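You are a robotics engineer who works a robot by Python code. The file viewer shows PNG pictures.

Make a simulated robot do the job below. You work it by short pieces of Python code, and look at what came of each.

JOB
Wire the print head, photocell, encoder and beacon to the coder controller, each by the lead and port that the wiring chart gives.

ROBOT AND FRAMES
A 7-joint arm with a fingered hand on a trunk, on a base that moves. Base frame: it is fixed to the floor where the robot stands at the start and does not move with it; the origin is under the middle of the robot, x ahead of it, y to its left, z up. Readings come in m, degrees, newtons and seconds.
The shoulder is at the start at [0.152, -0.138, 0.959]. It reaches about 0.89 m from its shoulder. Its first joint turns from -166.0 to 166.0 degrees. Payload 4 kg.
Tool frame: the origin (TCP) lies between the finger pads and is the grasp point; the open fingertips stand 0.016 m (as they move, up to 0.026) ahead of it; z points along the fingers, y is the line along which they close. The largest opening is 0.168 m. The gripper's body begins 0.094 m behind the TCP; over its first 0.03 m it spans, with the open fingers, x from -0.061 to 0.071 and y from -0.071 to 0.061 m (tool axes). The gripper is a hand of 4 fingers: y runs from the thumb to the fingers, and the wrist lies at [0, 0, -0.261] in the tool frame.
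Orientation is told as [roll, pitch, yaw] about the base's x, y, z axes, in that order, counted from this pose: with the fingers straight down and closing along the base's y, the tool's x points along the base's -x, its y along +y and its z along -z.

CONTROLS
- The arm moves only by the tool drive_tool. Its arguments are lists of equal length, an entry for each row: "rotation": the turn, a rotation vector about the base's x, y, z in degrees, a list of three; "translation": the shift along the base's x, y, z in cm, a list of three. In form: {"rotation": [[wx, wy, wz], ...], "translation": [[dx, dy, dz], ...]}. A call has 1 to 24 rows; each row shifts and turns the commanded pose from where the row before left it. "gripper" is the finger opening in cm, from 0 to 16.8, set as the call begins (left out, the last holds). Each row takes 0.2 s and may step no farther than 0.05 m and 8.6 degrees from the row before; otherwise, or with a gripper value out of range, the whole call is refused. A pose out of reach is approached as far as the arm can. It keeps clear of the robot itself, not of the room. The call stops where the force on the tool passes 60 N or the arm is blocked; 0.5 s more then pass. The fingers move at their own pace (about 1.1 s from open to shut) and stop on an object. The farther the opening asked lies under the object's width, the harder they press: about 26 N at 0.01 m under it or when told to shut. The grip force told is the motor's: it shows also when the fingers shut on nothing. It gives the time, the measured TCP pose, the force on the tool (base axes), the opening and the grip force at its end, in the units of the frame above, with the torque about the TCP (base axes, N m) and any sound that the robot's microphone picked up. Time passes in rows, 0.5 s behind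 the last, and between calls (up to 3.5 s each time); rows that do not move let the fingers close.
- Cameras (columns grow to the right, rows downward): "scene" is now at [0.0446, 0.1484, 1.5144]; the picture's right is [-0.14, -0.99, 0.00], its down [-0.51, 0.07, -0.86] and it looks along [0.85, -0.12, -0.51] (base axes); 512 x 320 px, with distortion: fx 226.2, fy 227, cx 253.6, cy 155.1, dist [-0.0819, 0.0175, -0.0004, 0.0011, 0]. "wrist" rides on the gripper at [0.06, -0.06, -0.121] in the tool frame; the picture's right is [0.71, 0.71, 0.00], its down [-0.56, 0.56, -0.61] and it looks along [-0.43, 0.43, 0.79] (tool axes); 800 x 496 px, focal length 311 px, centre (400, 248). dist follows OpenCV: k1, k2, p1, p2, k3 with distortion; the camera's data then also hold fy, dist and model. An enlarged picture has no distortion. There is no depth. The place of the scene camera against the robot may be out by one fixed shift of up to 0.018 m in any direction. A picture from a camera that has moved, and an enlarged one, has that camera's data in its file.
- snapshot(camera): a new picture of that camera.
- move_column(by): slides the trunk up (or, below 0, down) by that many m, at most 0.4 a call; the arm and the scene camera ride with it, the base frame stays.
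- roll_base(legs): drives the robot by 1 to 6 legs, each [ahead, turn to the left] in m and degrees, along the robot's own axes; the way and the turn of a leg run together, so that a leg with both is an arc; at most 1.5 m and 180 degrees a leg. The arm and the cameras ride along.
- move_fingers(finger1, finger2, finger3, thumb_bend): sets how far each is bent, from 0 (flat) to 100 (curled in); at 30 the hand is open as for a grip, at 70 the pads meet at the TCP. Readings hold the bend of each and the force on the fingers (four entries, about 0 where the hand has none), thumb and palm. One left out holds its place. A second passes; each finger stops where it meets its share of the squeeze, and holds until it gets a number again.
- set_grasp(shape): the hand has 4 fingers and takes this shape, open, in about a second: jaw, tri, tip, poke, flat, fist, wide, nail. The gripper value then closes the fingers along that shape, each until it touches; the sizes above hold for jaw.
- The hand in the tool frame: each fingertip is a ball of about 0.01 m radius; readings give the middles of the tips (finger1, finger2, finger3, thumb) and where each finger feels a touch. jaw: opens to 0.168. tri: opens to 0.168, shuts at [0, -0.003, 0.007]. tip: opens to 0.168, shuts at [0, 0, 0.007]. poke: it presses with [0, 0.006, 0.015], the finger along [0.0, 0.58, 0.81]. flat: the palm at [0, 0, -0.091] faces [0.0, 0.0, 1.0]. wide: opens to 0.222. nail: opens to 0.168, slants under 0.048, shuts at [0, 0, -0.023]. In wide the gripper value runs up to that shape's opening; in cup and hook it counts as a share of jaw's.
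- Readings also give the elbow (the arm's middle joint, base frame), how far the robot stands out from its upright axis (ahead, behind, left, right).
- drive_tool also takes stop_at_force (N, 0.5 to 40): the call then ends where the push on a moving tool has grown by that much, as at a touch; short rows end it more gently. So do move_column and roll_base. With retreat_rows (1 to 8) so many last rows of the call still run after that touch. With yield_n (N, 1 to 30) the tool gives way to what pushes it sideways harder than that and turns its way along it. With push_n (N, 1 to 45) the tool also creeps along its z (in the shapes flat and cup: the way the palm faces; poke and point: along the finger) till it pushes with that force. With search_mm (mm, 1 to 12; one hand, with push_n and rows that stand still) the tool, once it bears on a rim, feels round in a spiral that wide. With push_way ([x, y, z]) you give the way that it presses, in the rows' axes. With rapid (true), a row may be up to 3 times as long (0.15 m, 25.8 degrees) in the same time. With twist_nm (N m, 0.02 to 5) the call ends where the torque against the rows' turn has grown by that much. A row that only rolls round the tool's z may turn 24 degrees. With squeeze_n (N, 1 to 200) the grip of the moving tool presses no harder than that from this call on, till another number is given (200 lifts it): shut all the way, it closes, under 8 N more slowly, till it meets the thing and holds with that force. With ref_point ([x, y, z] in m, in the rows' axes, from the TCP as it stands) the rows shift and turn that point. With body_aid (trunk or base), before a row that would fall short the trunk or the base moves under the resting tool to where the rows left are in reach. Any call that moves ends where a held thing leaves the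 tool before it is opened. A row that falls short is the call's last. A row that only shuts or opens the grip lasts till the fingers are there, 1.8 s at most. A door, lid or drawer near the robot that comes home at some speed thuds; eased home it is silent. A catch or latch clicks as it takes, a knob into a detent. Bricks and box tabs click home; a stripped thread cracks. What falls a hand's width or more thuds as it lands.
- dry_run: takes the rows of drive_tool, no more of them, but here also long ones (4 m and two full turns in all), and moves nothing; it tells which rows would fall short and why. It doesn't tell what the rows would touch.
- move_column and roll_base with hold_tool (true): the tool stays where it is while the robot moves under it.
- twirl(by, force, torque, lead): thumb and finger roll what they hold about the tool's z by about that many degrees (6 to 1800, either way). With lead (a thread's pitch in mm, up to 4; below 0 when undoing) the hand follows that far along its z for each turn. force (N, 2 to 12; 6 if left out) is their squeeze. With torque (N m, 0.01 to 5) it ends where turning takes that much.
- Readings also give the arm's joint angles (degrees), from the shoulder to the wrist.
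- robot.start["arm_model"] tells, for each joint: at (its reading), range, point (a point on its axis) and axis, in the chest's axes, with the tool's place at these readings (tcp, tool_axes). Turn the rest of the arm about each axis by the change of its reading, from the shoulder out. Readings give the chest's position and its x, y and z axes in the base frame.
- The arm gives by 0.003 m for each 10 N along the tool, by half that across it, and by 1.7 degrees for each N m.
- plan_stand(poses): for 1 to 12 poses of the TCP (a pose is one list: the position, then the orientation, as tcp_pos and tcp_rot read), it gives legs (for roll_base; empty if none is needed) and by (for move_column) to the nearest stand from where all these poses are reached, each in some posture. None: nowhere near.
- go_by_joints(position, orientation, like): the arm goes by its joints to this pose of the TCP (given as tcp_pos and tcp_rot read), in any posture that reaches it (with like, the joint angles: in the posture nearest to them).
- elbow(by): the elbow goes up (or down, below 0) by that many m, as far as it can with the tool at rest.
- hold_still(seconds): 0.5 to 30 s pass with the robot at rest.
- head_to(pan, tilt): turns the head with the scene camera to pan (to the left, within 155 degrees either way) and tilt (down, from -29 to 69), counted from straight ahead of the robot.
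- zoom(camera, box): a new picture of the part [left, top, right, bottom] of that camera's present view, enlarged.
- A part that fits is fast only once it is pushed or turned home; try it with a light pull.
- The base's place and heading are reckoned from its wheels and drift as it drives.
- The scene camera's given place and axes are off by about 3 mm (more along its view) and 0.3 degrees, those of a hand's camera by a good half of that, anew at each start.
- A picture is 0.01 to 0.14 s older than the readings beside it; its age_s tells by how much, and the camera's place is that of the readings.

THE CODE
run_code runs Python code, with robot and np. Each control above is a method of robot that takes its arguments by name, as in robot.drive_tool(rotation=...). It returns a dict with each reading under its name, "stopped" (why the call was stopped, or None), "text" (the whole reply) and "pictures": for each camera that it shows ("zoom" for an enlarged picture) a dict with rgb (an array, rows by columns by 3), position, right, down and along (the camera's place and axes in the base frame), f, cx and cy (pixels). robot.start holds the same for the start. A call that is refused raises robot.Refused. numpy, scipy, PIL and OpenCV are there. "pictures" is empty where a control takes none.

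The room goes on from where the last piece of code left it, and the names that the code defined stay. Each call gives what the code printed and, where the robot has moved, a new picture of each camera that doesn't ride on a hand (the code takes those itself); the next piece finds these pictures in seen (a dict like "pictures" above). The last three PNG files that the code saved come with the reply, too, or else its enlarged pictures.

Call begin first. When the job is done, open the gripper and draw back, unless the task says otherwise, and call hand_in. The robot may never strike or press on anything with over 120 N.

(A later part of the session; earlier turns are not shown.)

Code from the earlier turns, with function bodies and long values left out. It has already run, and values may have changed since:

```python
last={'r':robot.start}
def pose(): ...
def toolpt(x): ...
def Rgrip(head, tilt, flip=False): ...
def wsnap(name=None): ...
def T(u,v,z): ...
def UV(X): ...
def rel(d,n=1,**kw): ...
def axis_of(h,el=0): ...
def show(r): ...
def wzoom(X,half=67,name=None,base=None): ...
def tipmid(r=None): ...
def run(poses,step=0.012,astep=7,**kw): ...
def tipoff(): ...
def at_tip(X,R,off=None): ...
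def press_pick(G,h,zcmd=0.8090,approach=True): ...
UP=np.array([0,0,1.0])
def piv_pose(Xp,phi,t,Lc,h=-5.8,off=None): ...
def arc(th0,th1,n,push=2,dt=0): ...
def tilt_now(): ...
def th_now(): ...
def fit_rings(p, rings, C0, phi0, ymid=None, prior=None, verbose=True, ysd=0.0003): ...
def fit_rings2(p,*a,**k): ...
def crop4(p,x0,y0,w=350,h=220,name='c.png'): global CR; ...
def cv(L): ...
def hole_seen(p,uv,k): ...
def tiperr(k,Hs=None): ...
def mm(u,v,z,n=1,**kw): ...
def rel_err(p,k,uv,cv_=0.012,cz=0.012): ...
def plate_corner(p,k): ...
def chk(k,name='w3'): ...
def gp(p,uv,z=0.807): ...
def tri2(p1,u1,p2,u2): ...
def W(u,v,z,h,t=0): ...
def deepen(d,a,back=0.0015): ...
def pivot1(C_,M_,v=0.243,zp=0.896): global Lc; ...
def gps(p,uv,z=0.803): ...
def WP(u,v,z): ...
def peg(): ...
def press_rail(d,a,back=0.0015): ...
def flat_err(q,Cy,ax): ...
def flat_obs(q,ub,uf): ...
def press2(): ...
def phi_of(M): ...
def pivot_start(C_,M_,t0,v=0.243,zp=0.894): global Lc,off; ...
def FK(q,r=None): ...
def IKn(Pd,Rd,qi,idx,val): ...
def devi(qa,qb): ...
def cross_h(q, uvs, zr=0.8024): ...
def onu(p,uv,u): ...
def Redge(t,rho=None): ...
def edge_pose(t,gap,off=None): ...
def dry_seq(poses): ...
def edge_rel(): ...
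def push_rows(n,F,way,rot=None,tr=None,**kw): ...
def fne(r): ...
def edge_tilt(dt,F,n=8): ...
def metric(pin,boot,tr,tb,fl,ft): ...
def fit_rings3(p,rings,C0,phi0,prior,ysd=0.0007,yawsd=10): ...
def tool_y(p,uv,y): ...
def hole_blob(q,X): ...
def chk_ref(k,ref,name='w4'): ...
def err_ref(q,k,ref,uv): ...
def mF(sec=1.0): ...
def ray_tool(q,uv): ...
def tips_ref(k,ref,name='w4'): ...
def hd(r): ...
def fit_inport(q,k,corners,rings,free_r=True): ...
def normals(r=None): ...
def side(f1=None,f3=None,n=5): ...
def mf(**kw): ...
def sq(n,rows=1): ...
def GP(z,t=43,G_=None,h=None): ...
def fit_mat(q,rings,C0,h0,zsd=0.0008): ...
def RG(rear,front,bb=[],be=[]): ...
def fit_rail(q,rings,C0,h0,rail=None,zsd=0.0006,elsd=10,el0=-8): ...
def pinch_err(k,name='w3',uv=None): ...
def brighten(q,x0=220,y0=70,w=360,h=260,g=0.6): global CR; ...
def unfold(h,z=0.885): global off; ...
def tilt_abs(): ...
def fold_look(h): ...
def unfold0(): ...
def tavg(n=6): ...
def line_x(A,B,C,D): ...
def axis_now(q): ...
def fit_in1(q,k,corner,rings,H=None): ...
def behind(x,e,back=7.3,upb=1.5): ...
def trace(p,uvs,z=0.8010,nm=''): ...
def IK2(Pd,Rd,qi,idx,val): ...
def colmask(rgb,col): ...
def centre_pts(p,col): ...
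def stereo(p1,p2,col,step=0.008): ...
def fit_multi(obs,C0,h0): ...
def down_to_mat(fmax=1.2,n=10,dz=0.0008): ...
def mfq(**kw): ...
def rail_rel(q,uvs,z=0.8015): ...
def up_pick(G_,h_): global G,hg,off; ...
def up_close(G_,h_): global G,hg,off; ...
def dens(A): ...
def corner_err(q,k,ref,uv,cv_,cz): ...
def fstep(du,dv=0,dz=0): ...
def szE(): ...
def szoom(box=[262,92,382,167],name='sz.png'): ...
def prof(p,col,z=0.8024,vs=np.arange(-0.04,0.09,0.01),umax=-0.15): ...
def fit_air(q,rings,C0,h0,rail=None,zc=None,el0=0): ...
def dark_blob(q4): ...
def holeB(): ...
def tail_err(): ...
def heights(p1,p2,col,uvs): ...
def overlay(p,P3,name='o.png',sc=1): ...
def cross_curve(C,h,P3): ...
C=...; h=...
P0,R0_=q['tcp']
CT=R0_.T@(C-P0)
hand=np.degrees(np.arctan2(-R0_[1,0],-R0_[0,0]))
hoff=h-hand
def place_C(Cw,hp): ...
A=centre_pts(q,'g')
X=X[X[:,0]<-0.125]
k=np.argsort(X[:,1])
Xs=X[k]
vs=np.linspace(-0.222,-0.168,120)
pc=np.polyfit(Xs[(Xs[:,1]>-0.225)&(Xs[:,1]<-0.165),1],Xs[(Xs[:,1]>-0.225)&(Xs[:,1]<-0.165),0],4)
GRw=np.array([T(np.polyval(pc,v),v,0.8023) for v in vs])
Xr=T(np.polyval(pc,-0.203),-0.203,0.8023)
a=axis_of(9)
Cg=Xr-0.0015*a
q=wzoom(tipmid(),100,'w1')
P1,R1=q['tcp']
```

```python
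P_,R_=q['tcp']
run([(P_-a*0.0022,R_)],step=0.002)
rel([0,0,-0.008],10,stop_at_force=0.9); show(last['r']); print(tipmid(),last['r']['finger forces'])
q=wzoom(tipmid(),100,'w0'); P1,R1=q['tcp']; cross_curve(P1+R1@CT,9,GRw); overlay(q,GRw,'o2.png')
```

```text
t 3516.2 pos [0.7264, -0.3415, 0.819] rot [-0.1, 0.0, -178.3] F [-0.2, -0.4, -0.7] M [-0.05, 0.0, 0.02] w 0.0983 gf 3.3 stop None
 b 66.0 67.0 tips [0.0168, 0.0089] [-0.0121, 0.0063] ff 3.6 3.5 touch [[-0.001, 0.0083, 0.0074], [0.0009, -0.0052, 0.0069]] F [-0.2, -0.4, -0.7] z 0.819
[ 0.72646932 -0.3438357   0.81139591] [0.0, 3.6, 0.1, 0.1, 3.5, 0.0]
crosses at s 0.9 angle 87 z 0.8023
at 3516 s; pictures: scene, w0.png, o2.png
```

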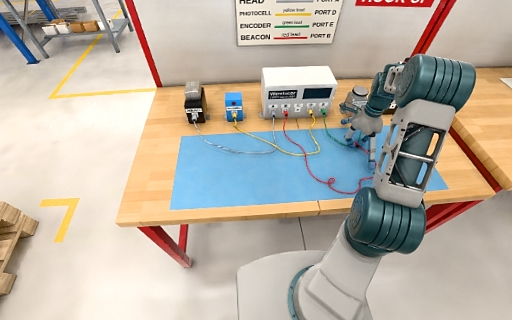

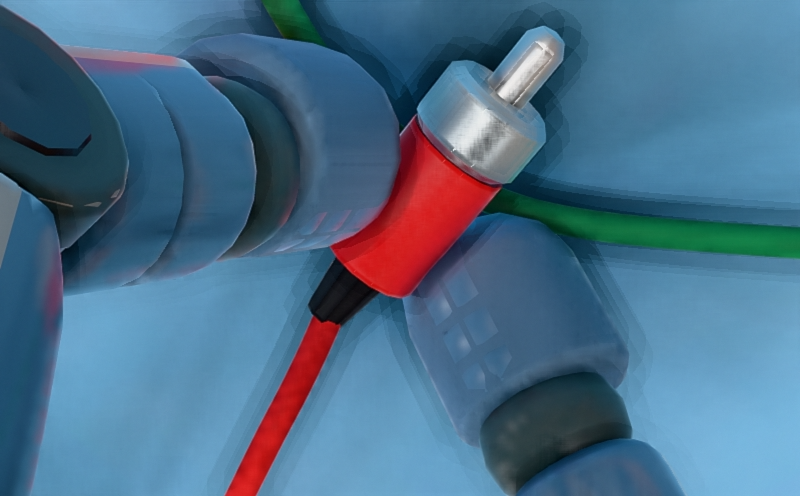

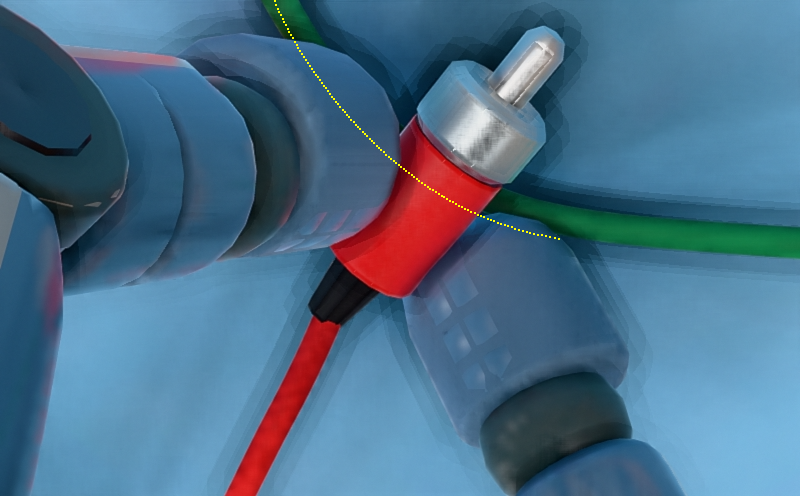

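```python
rel([0,0,-0.002],4,stop_at_force=0.8); show(last['r']); print(tipmid(),last['r']['finger forces'])
q=wzoom(tipmid(),100,'w0')
```

```text
t 3517.1 pos [0.7264, -0.3423, 0.8207] rot [0.0, 0.0, -178.3] F [0.0, -0.1, 2.5] M [0.0, 0.02, -0.02] w 0.0983 gf 3.8 stop stopped in row 2: the force on the tool changed by as much as was asked; the commanded pose now lies on the row's line, as far along as the tool got
 b 66.0 68.0 tips [0.0171, 0.0077] [-0.0121, 0.0063] ff 4.0 3.8 touch [[-0.0008, 0.0109, 0.0091], [0.001, -0.0049, 0.0067]] F [0.0, -0.1, 2.5] z 0.8207
[ 0.72647417 -0.3447989   0.8137    ] [0.0, 4.0, 0.1, 0.1, 3.8, 0.0]
at 3517 s; pictures: scene, w0.png
```

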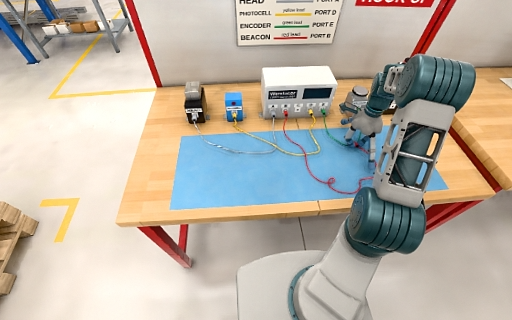

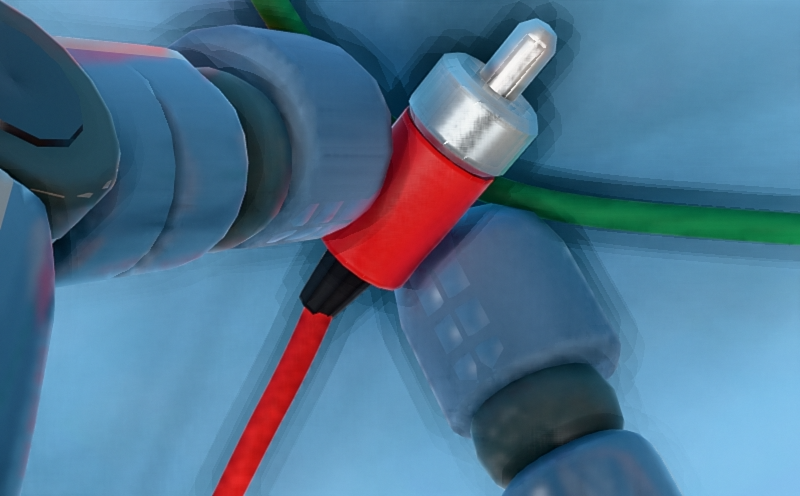

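```python
sq(200); mfq(finger2=66,thumb_bend=67.4); last['r']=robot.hold_still(seconds=0.7); q=wzoom(tipmid(),100,'w0')
mfq(finger2=65.3,thumb_bend=66); mfq(finger2=63,thumb_bend=63)
q=wzoom(tipmid()+0.003*a,100,'w1')
```

```text
b 66.0 67.0 tips [0.0171, 0.0068] [-0.0178, 0.0073] ff 0.0 0.0 touch [] F [0.8, 2.0, 3.5] z 0.8206
 b 65.0 66.0 tips [0.0189, 0.0067] [-0.0166, 0.0061] ff 0.1 0.0 touch [] F [0.3, 0.2, 1.5] z 0.8199
 b 63.0 63.0 tips [0.024, 0.0076] [-0.023, 0.0056] ff 0.1 0.1 touch [] F [-0.1, -0.2, 0.9] z 0.8198
at 3522 s; pictures: scene, w0.png, w1.png
```

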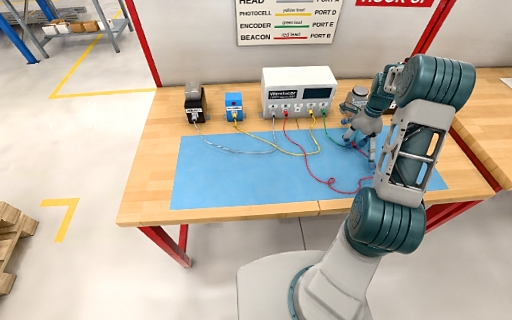

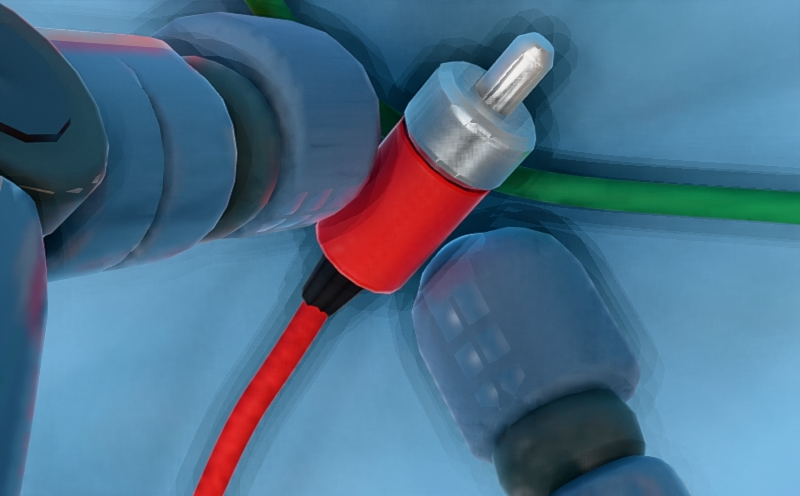

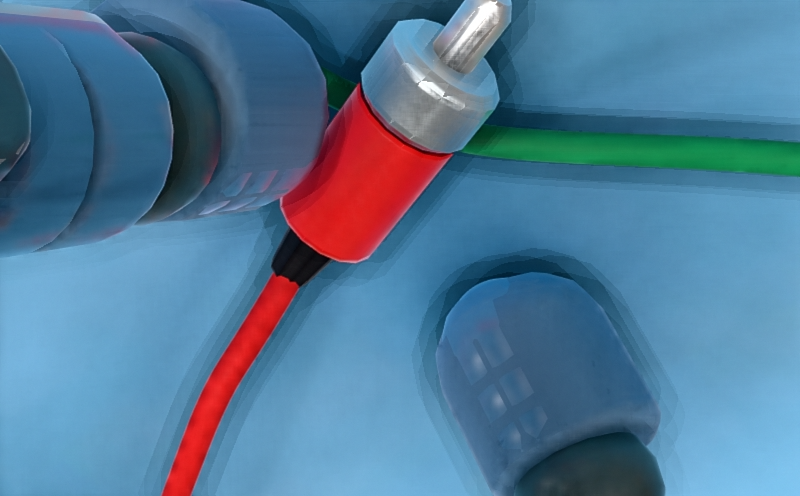

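```python
r=robot.hold_still(seconds=0.5); last['r']=r; print(r['bend'],r['finger forces'],r.get('touch'),r['force'],r['fingertips'])
rg=RG([(281,203),(295,231),(320,253),(345,262),(363,260)],[(360,83),(374,115),(410,144),(452,153)],[],[(272,266),(281,277),(299,285)])
C,h,el=fit_air(q,rg,C,9,rail=[(340,92),(480,143)],zc=0.8095,el0=5)
w=wsnap('w')
```

```text
[14.0, 63.0, 14.0, 63.0] [0.1, 0.0, 0.1, 0.0, 0.0, 0.0] None [0.4, -0.2, 0.5] [[0.1114, 0.0, -0.003], [0.0011, 0.024, 0.0076], [-0.1138, -0.0005, -0.0032], [-0.0004, -0.023, 0.0056]]
rms 1.1 [ 0.7314 -0.3358  0.8096] head 15.0 el 7.0 tips s -5.3 lat -6.3 up 4.9
rail crosses at s 5.0 angle 80, axis z there 0.8102
at 3522 s; pictures: scene, w.png
```

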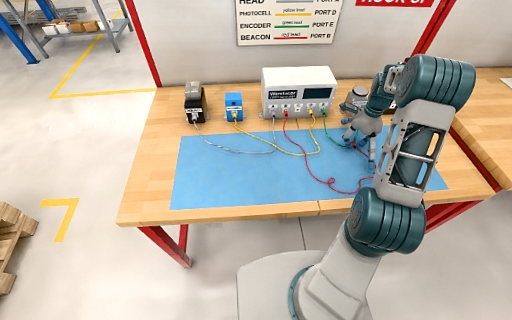

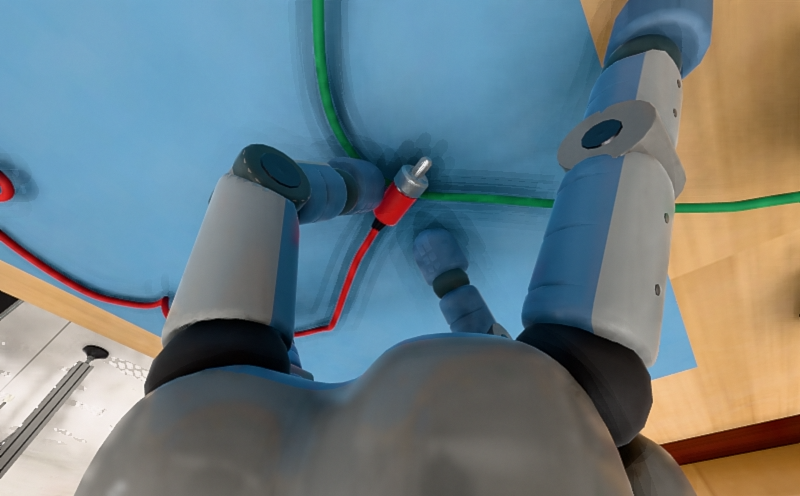

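```python
mfq(finger2=62,thumb_bend=61); mfq(thumb_bend=58); last['r']=robot.hold_still(seconds=1.0)
w=wsnap('w'); q=wzoom(C+np.cross(UP,a)*0.005,100,'w1')
```

```text
b 62.0 61.0 tips [0.026, 0.0068] [-0.0277, 0.0069] ff 0.0 0.0 touch [] F [-0.1, 1.3, 0.4] z 0.8203
 b 62.0 57.0 tips [0.026, 0.0068] [-0.0365, 0.0068] ff 0.1 0.0 touch [] F [-0.1, -0.1, -0.4] z 0.8204
at 3525 s; pictures: scene, w.png, w1.png
```

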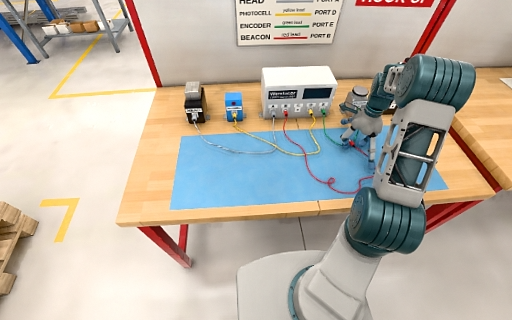

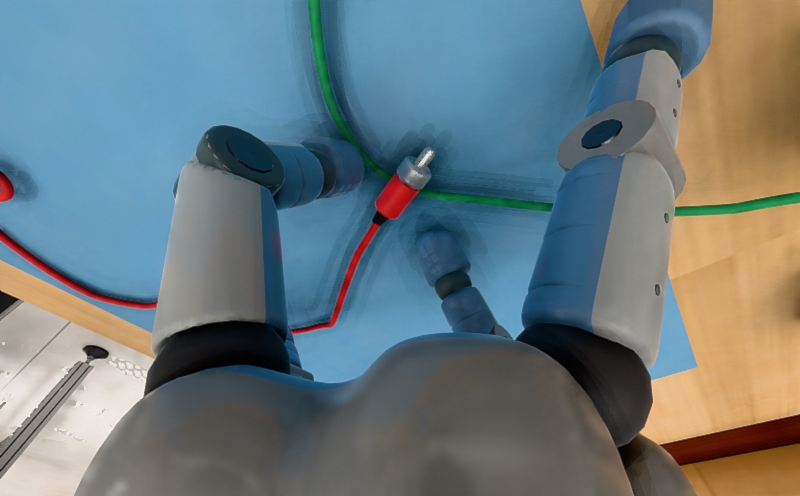

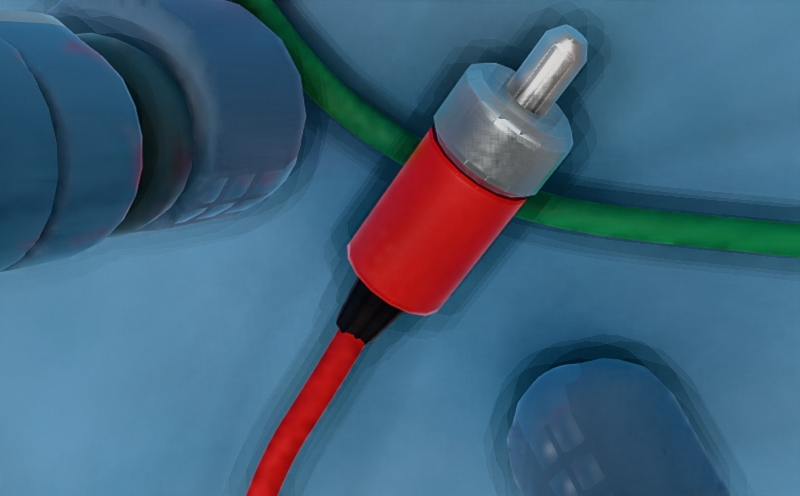

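```python
rg=RG([(348,250),(360,279),(386,302),(412,314),(435,312)],[(433,126),(448,160),(485,189),(526,198)],[],[(337,322),(347,334),(365,343)])
C,h,el=fit_air(q,rg,C,13,rail=[(398,147),(535,207)],zc=0.810,el0=4); print(UV(C))
a=axis_of(h); b=np.cross(UP,a)
for uv in [(265,12),(305,65),(350,113),(398,147),(535,207),(600,220),(700,231)]:
    X=gp(q,uv,0.8025)-C; print(uv,'s %.1f lat %.1f'%(X@a*1e3,X@b*1e3))
```

```text
rms 3.7 [ 0.7336 -0.3344  0.8078] head 12.4 el -3.8 tips s -7.3 lat -1.7 up 5.1
rail crosses at s 5.1 angle 81, axis z there 0.8075
[-0.16282138 -0.19154211  0.8078487 ]
(265, 12) s 9.2 lat 29.9
(305, 65) s 6.4 lat 22.9
(350, 113) s 4.3 lat 15.3
(398, 147) s 3.8 lat 8.1
(535, 207) s 6.8 lat -10.9
(600, 220) s 10.1 lat -18.9
(700, 231) s 16.2 lat -30.6
at 3525 s; pictures: none, as the robot has not moved
```

```python
q=wzoom(C,60,'w1')
```

```text
at 3525 s; pictures: w1.png
```

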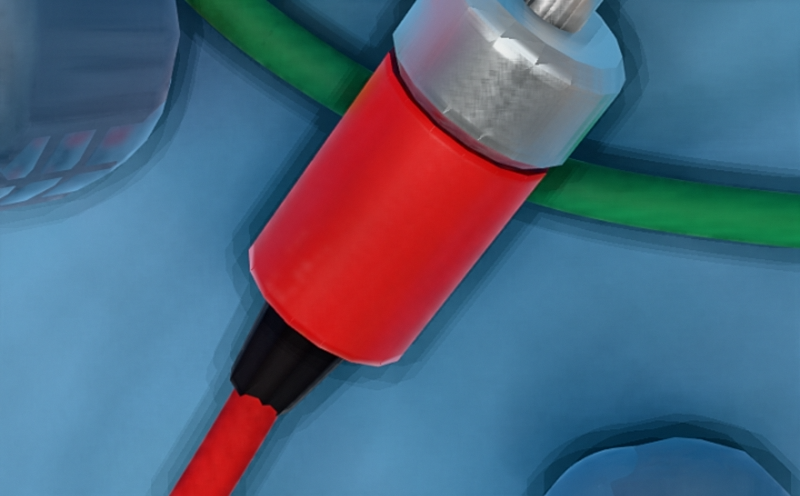

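```python
rg=RG([(249,252),(252,275),(270,305),(305,337),(345,359),(380,365),(398,361)],[(389,53),(398,80),(420,112),(455,142),(500,166),(545,173)],[],[(231,378),(240,394),(265,405),(279,415)])
for zc,e0 in ((0.810,5),(0.8085,5)):
    C,h,el=fit_air(q,rg,C,13,rail=[(350,90),(555,183)],zc=zc,el0=e0)
```

```text
rms 2.3 [ 0.735  -0.3334  0.8096] head 14.4 el 4.1 tips s -8.3 lat -2.0 up 4.4
rail crosses at s 3.4 angle 84, axis z there 0.8098
rms 2.3 [ 0.7346 -0.3339  0.8086] head 14.2 el 3.5 tips s -7.8 lat -1.7 up 5.3
rail crosses at s 4.0 angle 84, axis z there 0.8088
at 3525 s; pictures: none, as the robot has not moved
```

```python
C=np.array([0.735,-0.3334,0.8096]); h=14.3; a=axis_of(h); G=C-0.0065*a
off=np.array([0,0,0.007]); tm=toolpt(off); Ru=Rgrip(h-180,0); R_=pose()[1]
run([(at_tip(tm+UP*0.006,R_,off),R_)],step=0.003)
mfq(finger2=60,thumb_bend=60)
run([(at_tip([G[0],G[1],0.819],Ru,off),Ru)],step=0.003,astep=4)
mfq(finger2=64,thumb_bend=64.3)
run([(at_tip([G[0],G[1],0.8145],Ru,off),Ru)],step=0.003)
down_to_mat(n=6); show(last['r'])
q=wzoom(C,90,'w1'); flat_err(q,C,a)
```

```text
b 60.0 60.0 tips [0.0298, 0.0059] [-0.0311, 0.0074] ff 0.0 0.0 touch [] F [0.7, 0.7, 0.6] z 0.826
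 b 64.0 64.0 tips [0.0237, 0.0063] [-0.0218, 0.0076] ff 0.0 0.0 touch [] F [-0.2, -0.8, 0.2] z 0.8256
z 0.8108 [0.1, 0.0, 0.0, 0.0, 1.0, 0.1] [None, None, None, [-0.0006, -0.023, 0.0178]]
 b 64.0 64.0 tips [0.0237, 0.0063] [-0.0218, 0.0076] ff 0.0 1.0 touch [[-0.0006, -0.023, 0.0178]] F [-0.1, -0.1, 1.6] z 0.8178
tips at s -4.2 lat -0.4 z 0.8099
at 3533 s; pictures: scene, w1.png
```

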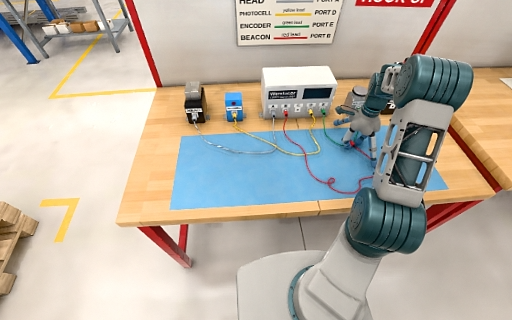

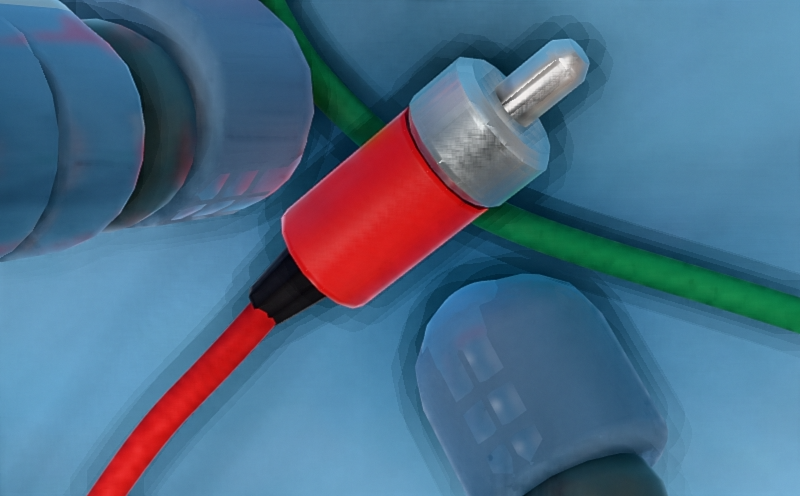

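```python
rg=RG([(282,219),(290,250),(310,281),(335,302),(357,307)],[(409,108),(416,143),(445,185),(487,209)],[],[(250,293),(256,307),(276,323)])
C,h,el=fit_air(q,rg,C,14,rail=[(370,132),(500,220)],zc=0.8095,el0=4)
a=axis_of(h); e=flat_err(q,C,a)
d=(-0.0065-e@a)*a-(e@np.cross(UP,a))*np.cross(UP,a)+UP*0.0012
r=robot.drive_tool(rotation=[[0,0,0]]*3,translation=[[0,0,0.12],(d*100*[1,1,0]).tolist(),[0,0,0]]); last['r']=r; show(r)
q=wzoom(C,90,'w0'); flat_err(q,C,a)
```

```text
rms 1.2 [ 0.7352 -0.3314  0.8092] head 14.5 el 4.7 tips s -4.8 lat -2.3 up 1.0
rail crosses at s 3.4 angle 83, axis z there 0.8095
tips at s -4.9 lat -2.3 z 0.8099
 b 64.0 64.0 tips [0.0226, 0.0056] [-0.0218, 0.0076] ff 0.0 0.1 touch [] F [0.0, 0.2, -1.0] z 0.8184
tips at s -6.9 lat -0.7 z 0.8124
at 3534 s; pictures: scene, w0.png
```

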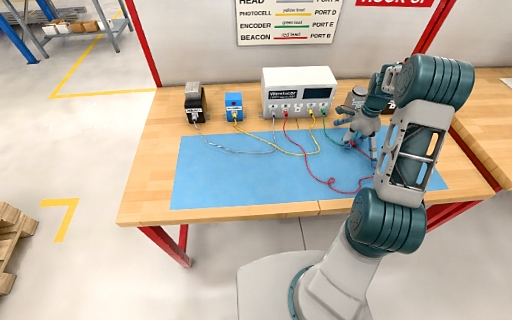

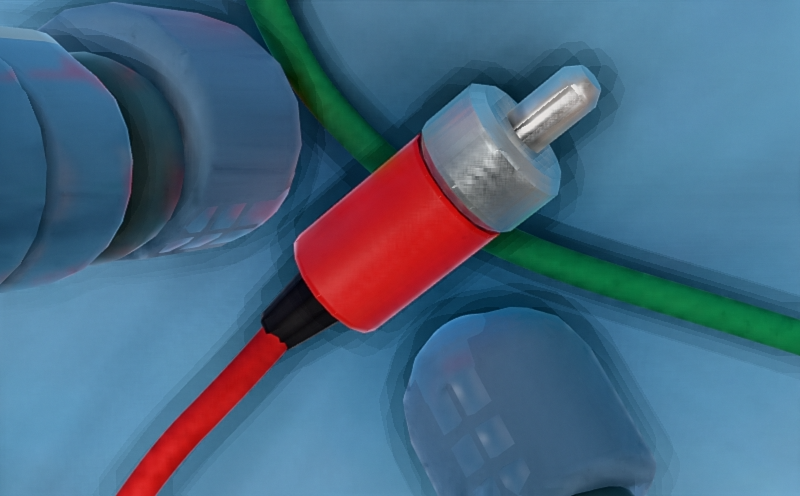

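```python
sq(7); mfq(finger2=66.5,thumb_bend=66.8); mfq(finger2=72,thumb_bend=68.3); mfq(finger2=72)
rel([0,0,0.005],3); show(last['r'])
q=wzoom(C,90,'w0')
```

```text
b 66.0 66.0 tips [0.0187, 0.0063] [-0.0175, 0.0066] ff 0.0 0.1 touch [] F [0.4, 0.3, -0.3] z 0.8185
 b 66.0 68.0 tips [0.0168, 0.0077] [-0.013, 0.007] ff 1.7 1.7 touch [[0.0003, 0.0083, 0.0085], [0.0, -0.0048, 0.0092]] F [-0.2, 0.1, 0.2] z 0.8186
 b 67.0 68.0 tips [0.0149, 0.0078] [-0.0159, 0.0065] ff 1.3 1.5 touch [[0.0005, 0.0067, 0.0092], [-0.0001, -0.007, 0.0089]] F [0.3, -0.2, -0.1] z 0.8186
t 3537.7 pos [0.7275, -0.3333, 0.8226] rot [0.1, 0.0, -166.0] F [0.0, 0.2, 1.0] M [0.01, -0.04, 0.05] w 0.0992 gf 1.2 stop None
 b 67.0 68.0 tips [0.0149, 0.0078] [-0.0159, 0.0065] ff 1.3 1.2 touch [[-0.0004, 0.0071, 0.0091], [0.0001, -0.0072, 0.0088]] F [0.0, 0.2, 1.0] z 0.8226
at 3538 s; pictures: scene, w0.png
```

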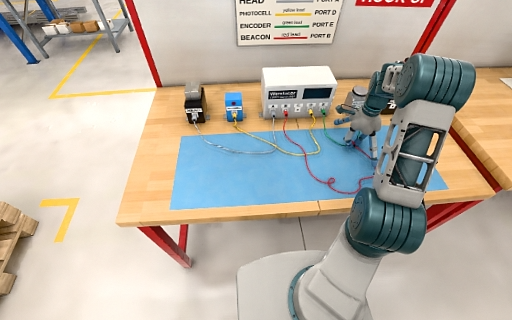

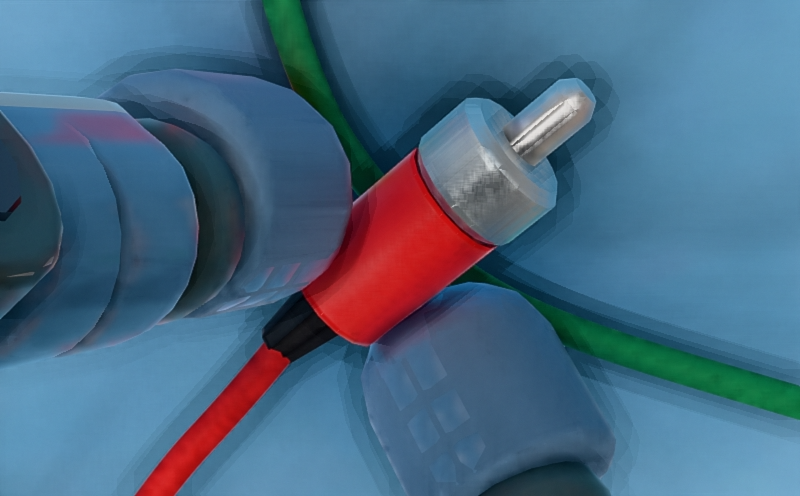

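```python
rg=RG([(303,292),(318,313),(342,337),(368,345)],[(416,149),(424,183),(453,223),(495,247)],[],[(263,335),(270,347),(290,361)])
C,h,el=fit_air(q,rg,C,14,rail=[(362,178),(480,285)],zc=tipmid()[2]-0.003,el0=4)
a=axis_of(h); b=np.cross(UP,a)
for uv in [(287,20),(310,80),(340,138),(362,178),(480,285),(580,333),(700,375)]:
    X=gp(q,uv,0.8025)-C; print(uv,'s %.1f lat %.1f'%(X@a*1e3,X@b*1e3))
```

```text
rms 1.6 [ 0.7349 -0.3326  0.8121] head 15.7 el 5.4 tips s -6.1 lat 1.2 up 3.9
rail crosses at s -0.5 angle 88, axis z there 0.8120
(287, 20) s 8.1 lat 24.4
(310, 80) s 4.7 lat 17.9
(340, 138) s 1.7 lat 10.6
(362, 178) s -0.3 lat 5.2
(480, 285) s -1.0 lat -15.7
(580, 333) s 2.7 lat -30.2
(700, 375) s 9.1 lat -46.7
at 3538 s; pictures: none, as the robot has not moved
```

```python
d=-a*0.15-b*0.2
r=robot.drive_tool(rotation=[[0,0,0]]*4,translation=[d.tolist(),[0,0,0],[0,0,-0.12],[0,0,0]]); last['r']=r; show(r)
q0=q; q=wzoom(C,90,'w0'); print(((q['tcp'][0]-q0['tcp'][0])@np.c_[a,b,UP]*1e3).round(1))
sq(200); mfq(finger2=66.6,thumb_bend=67.2); last['r']=robot.hold_still(seconds=0.7)
mfq(finger2=65.5,thumb_bend=66); mfq(finger2=63,thumb_bend=63); last['r']=robot.hold_still(seconds=0.5)
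q=wzoom(C,90,'w1')
```

```text
b 67.0 68.0 tips [0.0149, 0.0078] [-0.0159, 0.0065] ff 1.1 1.2 touch [[0.0, 0.0068, 0.0085], [0.0004, -0.0075, 0.0086]] F [-0.3, 0.1, -0.1] z 0.8222
[-0.9 -3.   0. ]
 b 66.0 66.0 tips [0.0185, 0.0076] [-0.0161, 0.0064] ff 0.0 0.0 touch [] F [-0.2, -0.9, 0.0] z 0.8222
 b 65.0 65.0 tips [0.0201, 0.0066] [-0.0181, 0.007] ff 0.0 0.1 touch [] F [0.1, -0.2, 1.0] z 0.8222
 b 63.0 63.0 tips [0.0242, 0.0069] [-0.024, 0.006] ff 0.0 0.1 touch [] F [0.0, 0.8, 0.3] z 0.8222
at 3543 s; pictures: scene, w0.png, w1.png
```

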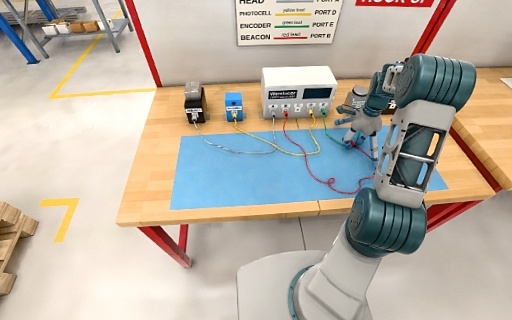

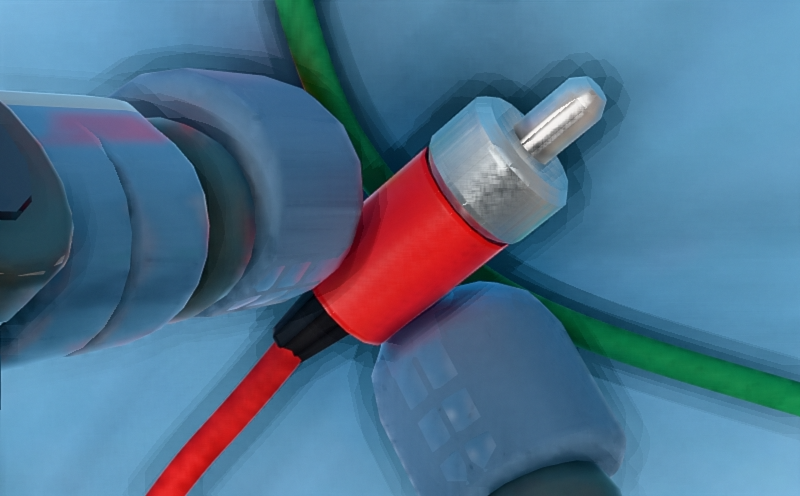

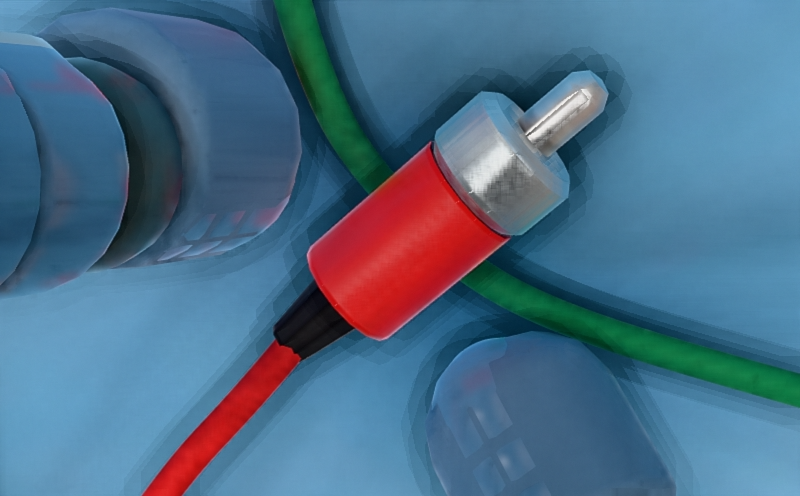

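```python
rg=RG([(307,254),(316,282),(336,310),(360,331),(382,340)],[(431,142),(439,173),(468,212),(509,237)],[],[(274,329),(281,343),(302,360)])
C,h,el=fit_air(q,rg,C,14,rail=[(378,180),(478,273)],zc=0.810,el0=-3); print(UV(C))
a=axis_of(h); b=np.cross(UP,a)
for uv in [(297,20),(318,90),(345,138),(378,180),(478,273),(540,307),(620,338),(700,365)]:
    X=gp(q,uv,0.8025)-C; print(uv,'s %.1f lat %.1f'%(X@a*1e3,X@b*1e3))
```

```text
rms 1.6 [ 0.7345 -0.3368  0.8093] head 14.6 el 1.1 tips s -5.7 lat 1.3 up 6.9
rail crosses at s 0.2 angle 88, axis z there 0.8093
[-0.16166164 -0.1939004   0.80928417]
(297, 20) s 8.1 lat 25.6
(318, 90) s 3.7 lat 18.3
(345, 138) s 1.6 lat 12.1
(378, 180) s 0.4 lat 5.5
(478, 273) s -0.2 lat -12.4
(540, 307) s 1.9 lat -21.6
(620, 338) s 5.9 lat -32.5
(700, 365) s 10.5 lat -43.3
at 3543 s; pictures: none, as the robot has not moved
```

```python
Cr,hr,elr=C.copy(),h,el
rel([0,0,0.02],4); rel([0,0,0.05],3)
off=np.array([0,0,0.007])
run([W(-0.2,-0.195,0.895,-130),W(-0.2,-0.195,0.895,-60),W(-0.19,-0.197,0.89,12)],step=0.02,astep=8); print(last['r']['joint angles'])
mf(finger2=57,thumb_bend=57); sq(200); side(f1=100,f3=0); mfq(finger2=64,thumb_bend=64.3)
off=tipoff(); a=axis_of(hr); G=Cr-0.007*a; hg=hr-1
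dry_seq([GP(0.87,20),GP(0.85,44),GP(0.83,44),GP(0.812,44)])
```

```text
t 3544.5 pos [0.7271, -0.3362, 0.8421] rot [0.1, 0.1, -166.0] F [0.6, 0.2, -0.4] M [-0.03, 0.01, 0.02] w 0.1004 gf 0.0 stop None
t 3545.6 pos [0.7273, -0.3341, 0.8922] rot [0.1, 0.0, -166.0] F [-0.5, 0.3, 0.5] M [0.02, -0.01, -0.07] w 0.1004 gf 0.1 stop None
[62.3, -44.1, 26.7, 90.5, 0.1, 63.1, -125.3]
[14.0, 56.0, 14.0, 56.0] [0.0, 0.0381, 0.0065] [0.0, -0.0388, 0.0057] [0.0, 0.0, 0.0, 0.0, 0.1, 0.1] None F [-1.5, 0.3, 0.6]
[100.0, 56.0, 0.0, 56.0] [[-0.0238, -0.0003, -0.052], [0.0003, 0.0385, 0.007], [-0.1293, 0.0002, -0.0165], [0.0, -0.0388, 0.0057]] [0.1, 0.0, 0.0, 0.0, 0.0, 0.0] None
 b 63.0 64.0 tips [0.0232, 0.0066] [-0.0219, 0.0067] ff 0.1 0.0 touch [] F [-0.6, 1.1, 1.3] z 0.8955
every row is in reach
fingertips at the last pose, as now bent (base frame): [[0.704, -0.344, 0.871], [0.722, -0.316, 0.813], [0.801, -0.32, 0.92], [0.733, -0.36, 0.813]]
at 3559 s; pictures: scene
```

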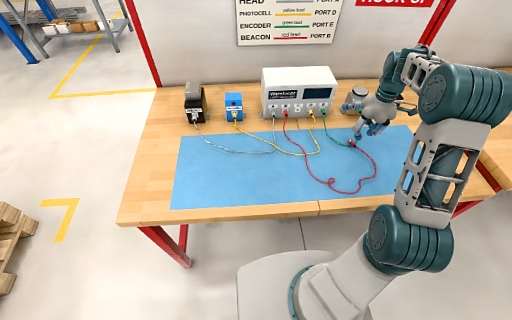

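```python
run([GP(0.87,20),GP(0.855,44)],step=0.012,astep=6); print(last['r']['joint angles'])
side(f3=60,n=14)
run([GP(0.826,44)],step=0.008,astep=6); print(last['r']['joint angles'])
last['r']=robot.hold_still(seconds=0.5)
w=wsnap('w'); q=wzoom(Cr,90,'w2')
```

```text
[87.1, -51.7, 29.6, 114.3, -34.3, 5.0, -130.9]
[100.0, 64.0, 60.0, 64.0] [[-0.0234, 0.0002, -0.0527], [0.0005, 0.022, 0.006], [-0.0312, -0.0003, 0.0079], [-0.0001, -0.0219, 0.0067]] [0.0, 0.0, 0.0, 0.0, 0.0, 0.1] None
[86.6, -50.9, 35.2, 113.4, -34.3, 1.4, -133.8]
at 3566 s; pictures: scene, w.png, w2.png
```

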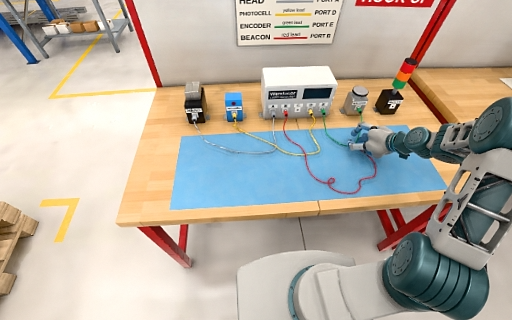

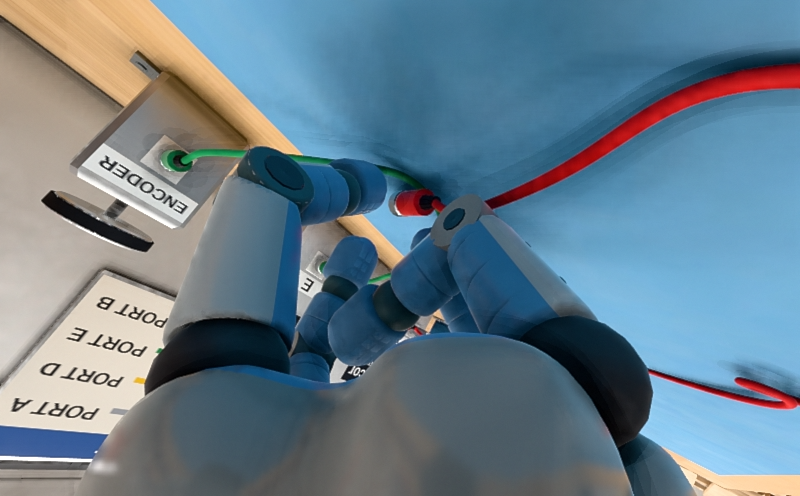

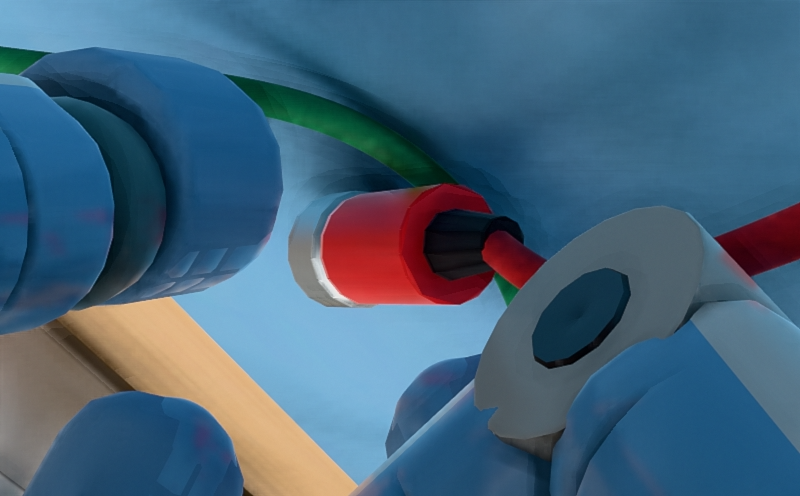

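```python
rg=RG([(447,184),(418,195),(402,225),(403,265),(424,294),(458,304),(482,291),(494,222),(478,195)],[(360,195),(335,207),(322,240),(330,278),(352,301)],[(455,209),(432,220),(425,247),(440,273)],[])
C2,h2,el2=fit_air(q,rg,Cr,hr,zc=0.8098,el0=0,rail=[(420,168),(508,285)])
a=axis_of(hr); b=np.cross(UP,a); G=C2-0.0075*a
d=G-tipmid(); d[2]=0.8165-tipmid()[2]; rel(d,4)
down_to_mat(); show(last['r']); print(last['r']['joint angles'])
last['r']=robot.hold_still(seconds=0.5)
q=wzoom(C2,90,'w2'); flat_err(q,C2,a)
```

```text
rms 1.4 [ 0.7355 -0.3327  0.8094] head 13.0 el -3.5 tips s -9.7 lat -6.6 up 16.6
rail crosses at s -2.3 angle 74, axis z there 0.8095
t 3567.2 pos [0.7232, -0.3357, 0.8219] rot [-0.1, -44.1, 13.7] F [-0.2, -1.2, -0.1] M [-0.01, -0.03, 0.02] w 0.0524 gf 0.1 stop None
z 0.8124 [0.0, 0.4, 0.0, 0.0, 0.2, 0.0] [None, [0.006, 0.0228, 0.0189], None, None]
 b 64.0 64.0 tips [0.022, 0.006] [-0.0219, 0.0067] ff 0.4 0.2 touch [[0.006, 0.0228, 0.0189]] F [-0.1, -0.5, 1.1] z 0.8171
[86.4, -51.5, 36.9, 114.5, -33.9, -1.3, -134.8]
tips at s -7.5 lat 1.1 z 0.8120
at 3571 s; pictures: scene, w2.png
```

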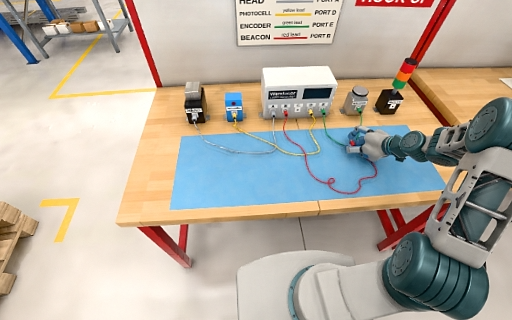

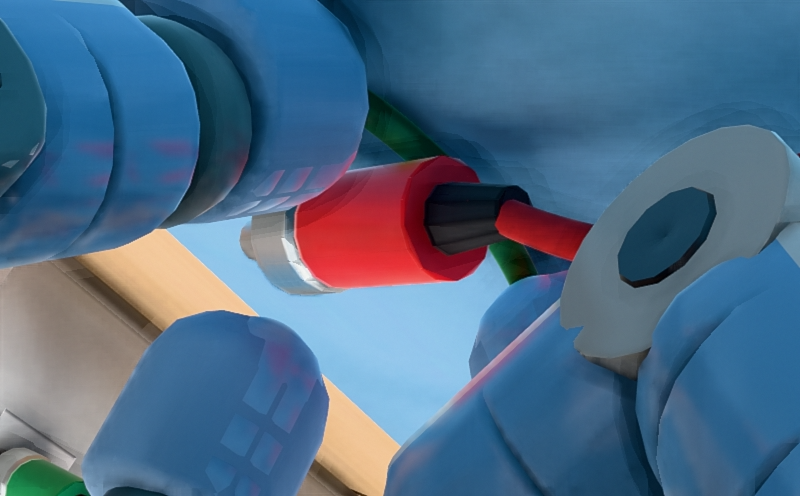

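```python
rg=RG([(440,156),(413,168),(402,200),(404,238),(424,268),(452,281),(474,270),(487,248),(478,178),(463,162)],[(297,210),(295,235),(306,265),(330,287)],[(455,182),(436,188),(425,208),(428,236),(447,254)],[(503,187),(495,205),(500,228),(519,185),(530,198)])
C3,h3,el3=fit_air(q,rg,C2,hr,zc=0.809,el0=5,rail=[(415,143),(512,260)])
P,R=q['tcp']; a=axis_of(h3); b=np.cross(UP,a)
for uv in [(378,115),(415,143),(505,250),(520,272)]:
    X=gp(q,uv,0.8022)-C3; print(uv,'s %.1f lat %.1f'%(X@a*1e3,X@b*1e3))
w=wsnap('w')
```

```text
rms 1.4 [ 0.7363 -0.3326  0.8098] head 5.3 el 8.8 tips s -7.8 lat -0.2 up 3.5
rail crosses at s -4.1 angle 80, axis z there 0.8091
(378, 115) s -2.9 lat -10.9
(415, 143) s -4.7 lat -5.9
(505, 250) s -1.3 lat 15.2
(520, 272) s 0.2 lat 20.1
at 3571 s; pictures: w.png
```

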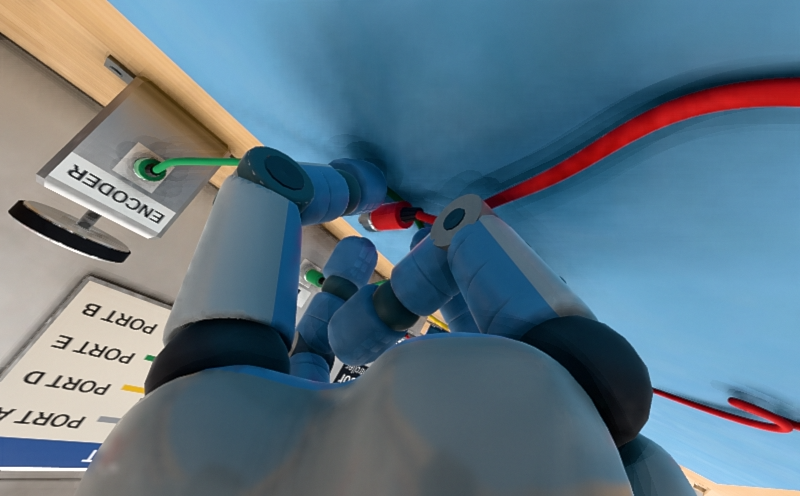

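```python
tm=tipmid(); off=tipoff(); G=tm.copy()
run([GP(0.823,44),GP(0.824,38)],step=0.004,astep=3)
last['r']=robot.hold_still(seconds=0.7)
q=wzoom(C2,90,'w2'); w=wsnap('w')
```

```text
at 3573 s; pictures: scene, w2.png, w.png
```

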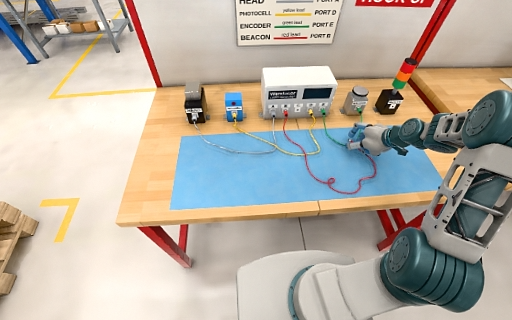

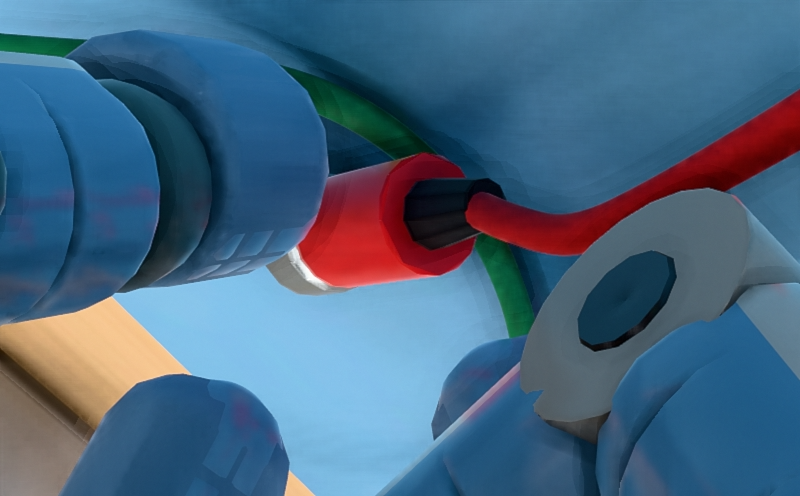

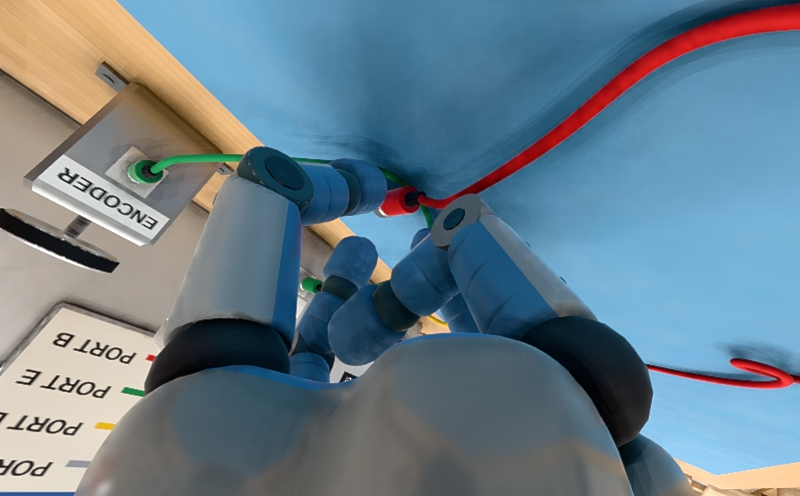

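```python
rg=RG([(420,153),(392,166),(380,197),(382,234),(402,263),(432,276),(455,267),(474,246),(464,173),(445,157)],[(298,246),(308,268),(330,285)],[(432,180),(412,188),(403,208),(408,234),(427,250)],[(475,183),(467,203),(470,226),(490,179),(502,192)])
C3,h3,el3=fit_air(q,rg,C3,8,zc=0.8095,el0=6)
a=axis_of(h3); b=np.cross(UP,a)
for zr in (0.8018,0.803):
  print([np.round([(gp(q,uv,zr)-C3)@a*1e3,(gp(q,uv,zr)-C3)@b*1e3],1).tolist() for uv in [(320,95),(360,118),(410,148),(490,245),(508,285),(520,325)]])
print('tips',[np.round((toolpt(t)-C3)@np.c_[a,b]*1e3,1) for t in np.array(last['r']['fingertips'])[[1,3]]])
```

```text
rms 1.6 [ 0.7362 -0.334   0.8102] head 11.1 el -4.0 tips s -8.6 lat 2.0 up 12.1
[[2.2, -14.4], [-0.2, -9.5], [-3.1, -3.2], [0.2, 14.9], [4.2, 22.6], [9.6, 30.8]]
[[0.3, -15.1], [-2.1, -10.3], [-4.9, -4.0], [-1.7, 13.8], [2.2, 21.4], [7.6, 29.5]]
tips [array([-9.2, 24.9]), array([ -7. , -20.6])]
at 3573 s; pictures: none, as the robot has not moved
```

```python
G=C3-0.0078*axis_of(12); hg=12.5
run([GP(0.822,41),GP(0.8155,41)],step=0.003,astep=3)
q=wzoom(C3,90,'w0')
down_to_mat(); show(last['r'])
last['r']=robot.hold_still(seconds=0.5)
q=wzoom(C3,90,'w2'); flat_err(q,C3,a)
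```

```text
z 0.8123 [0.0, 2.9, 0.0, 0.1, 0.8, 0.0] [None, [0.0062, 0.0229, 0.0183], None, [0.0061, -0.0225, 0.0177]]
 b 64.0 64.0 tips [0.0219, 0.007] [-0.0219, 0.0067] ff 2.9 0.8 touch [[0.0062, 0.0229, 0.0183], [0.0061, -0.0225, 0.0177]] F [-0.5, 0.8, 4.3] z 0.8176
tips at s -8.9 lat 0.7 z 0.8115
at 3580 s; pictures: scene, w0.png, w2.png
```

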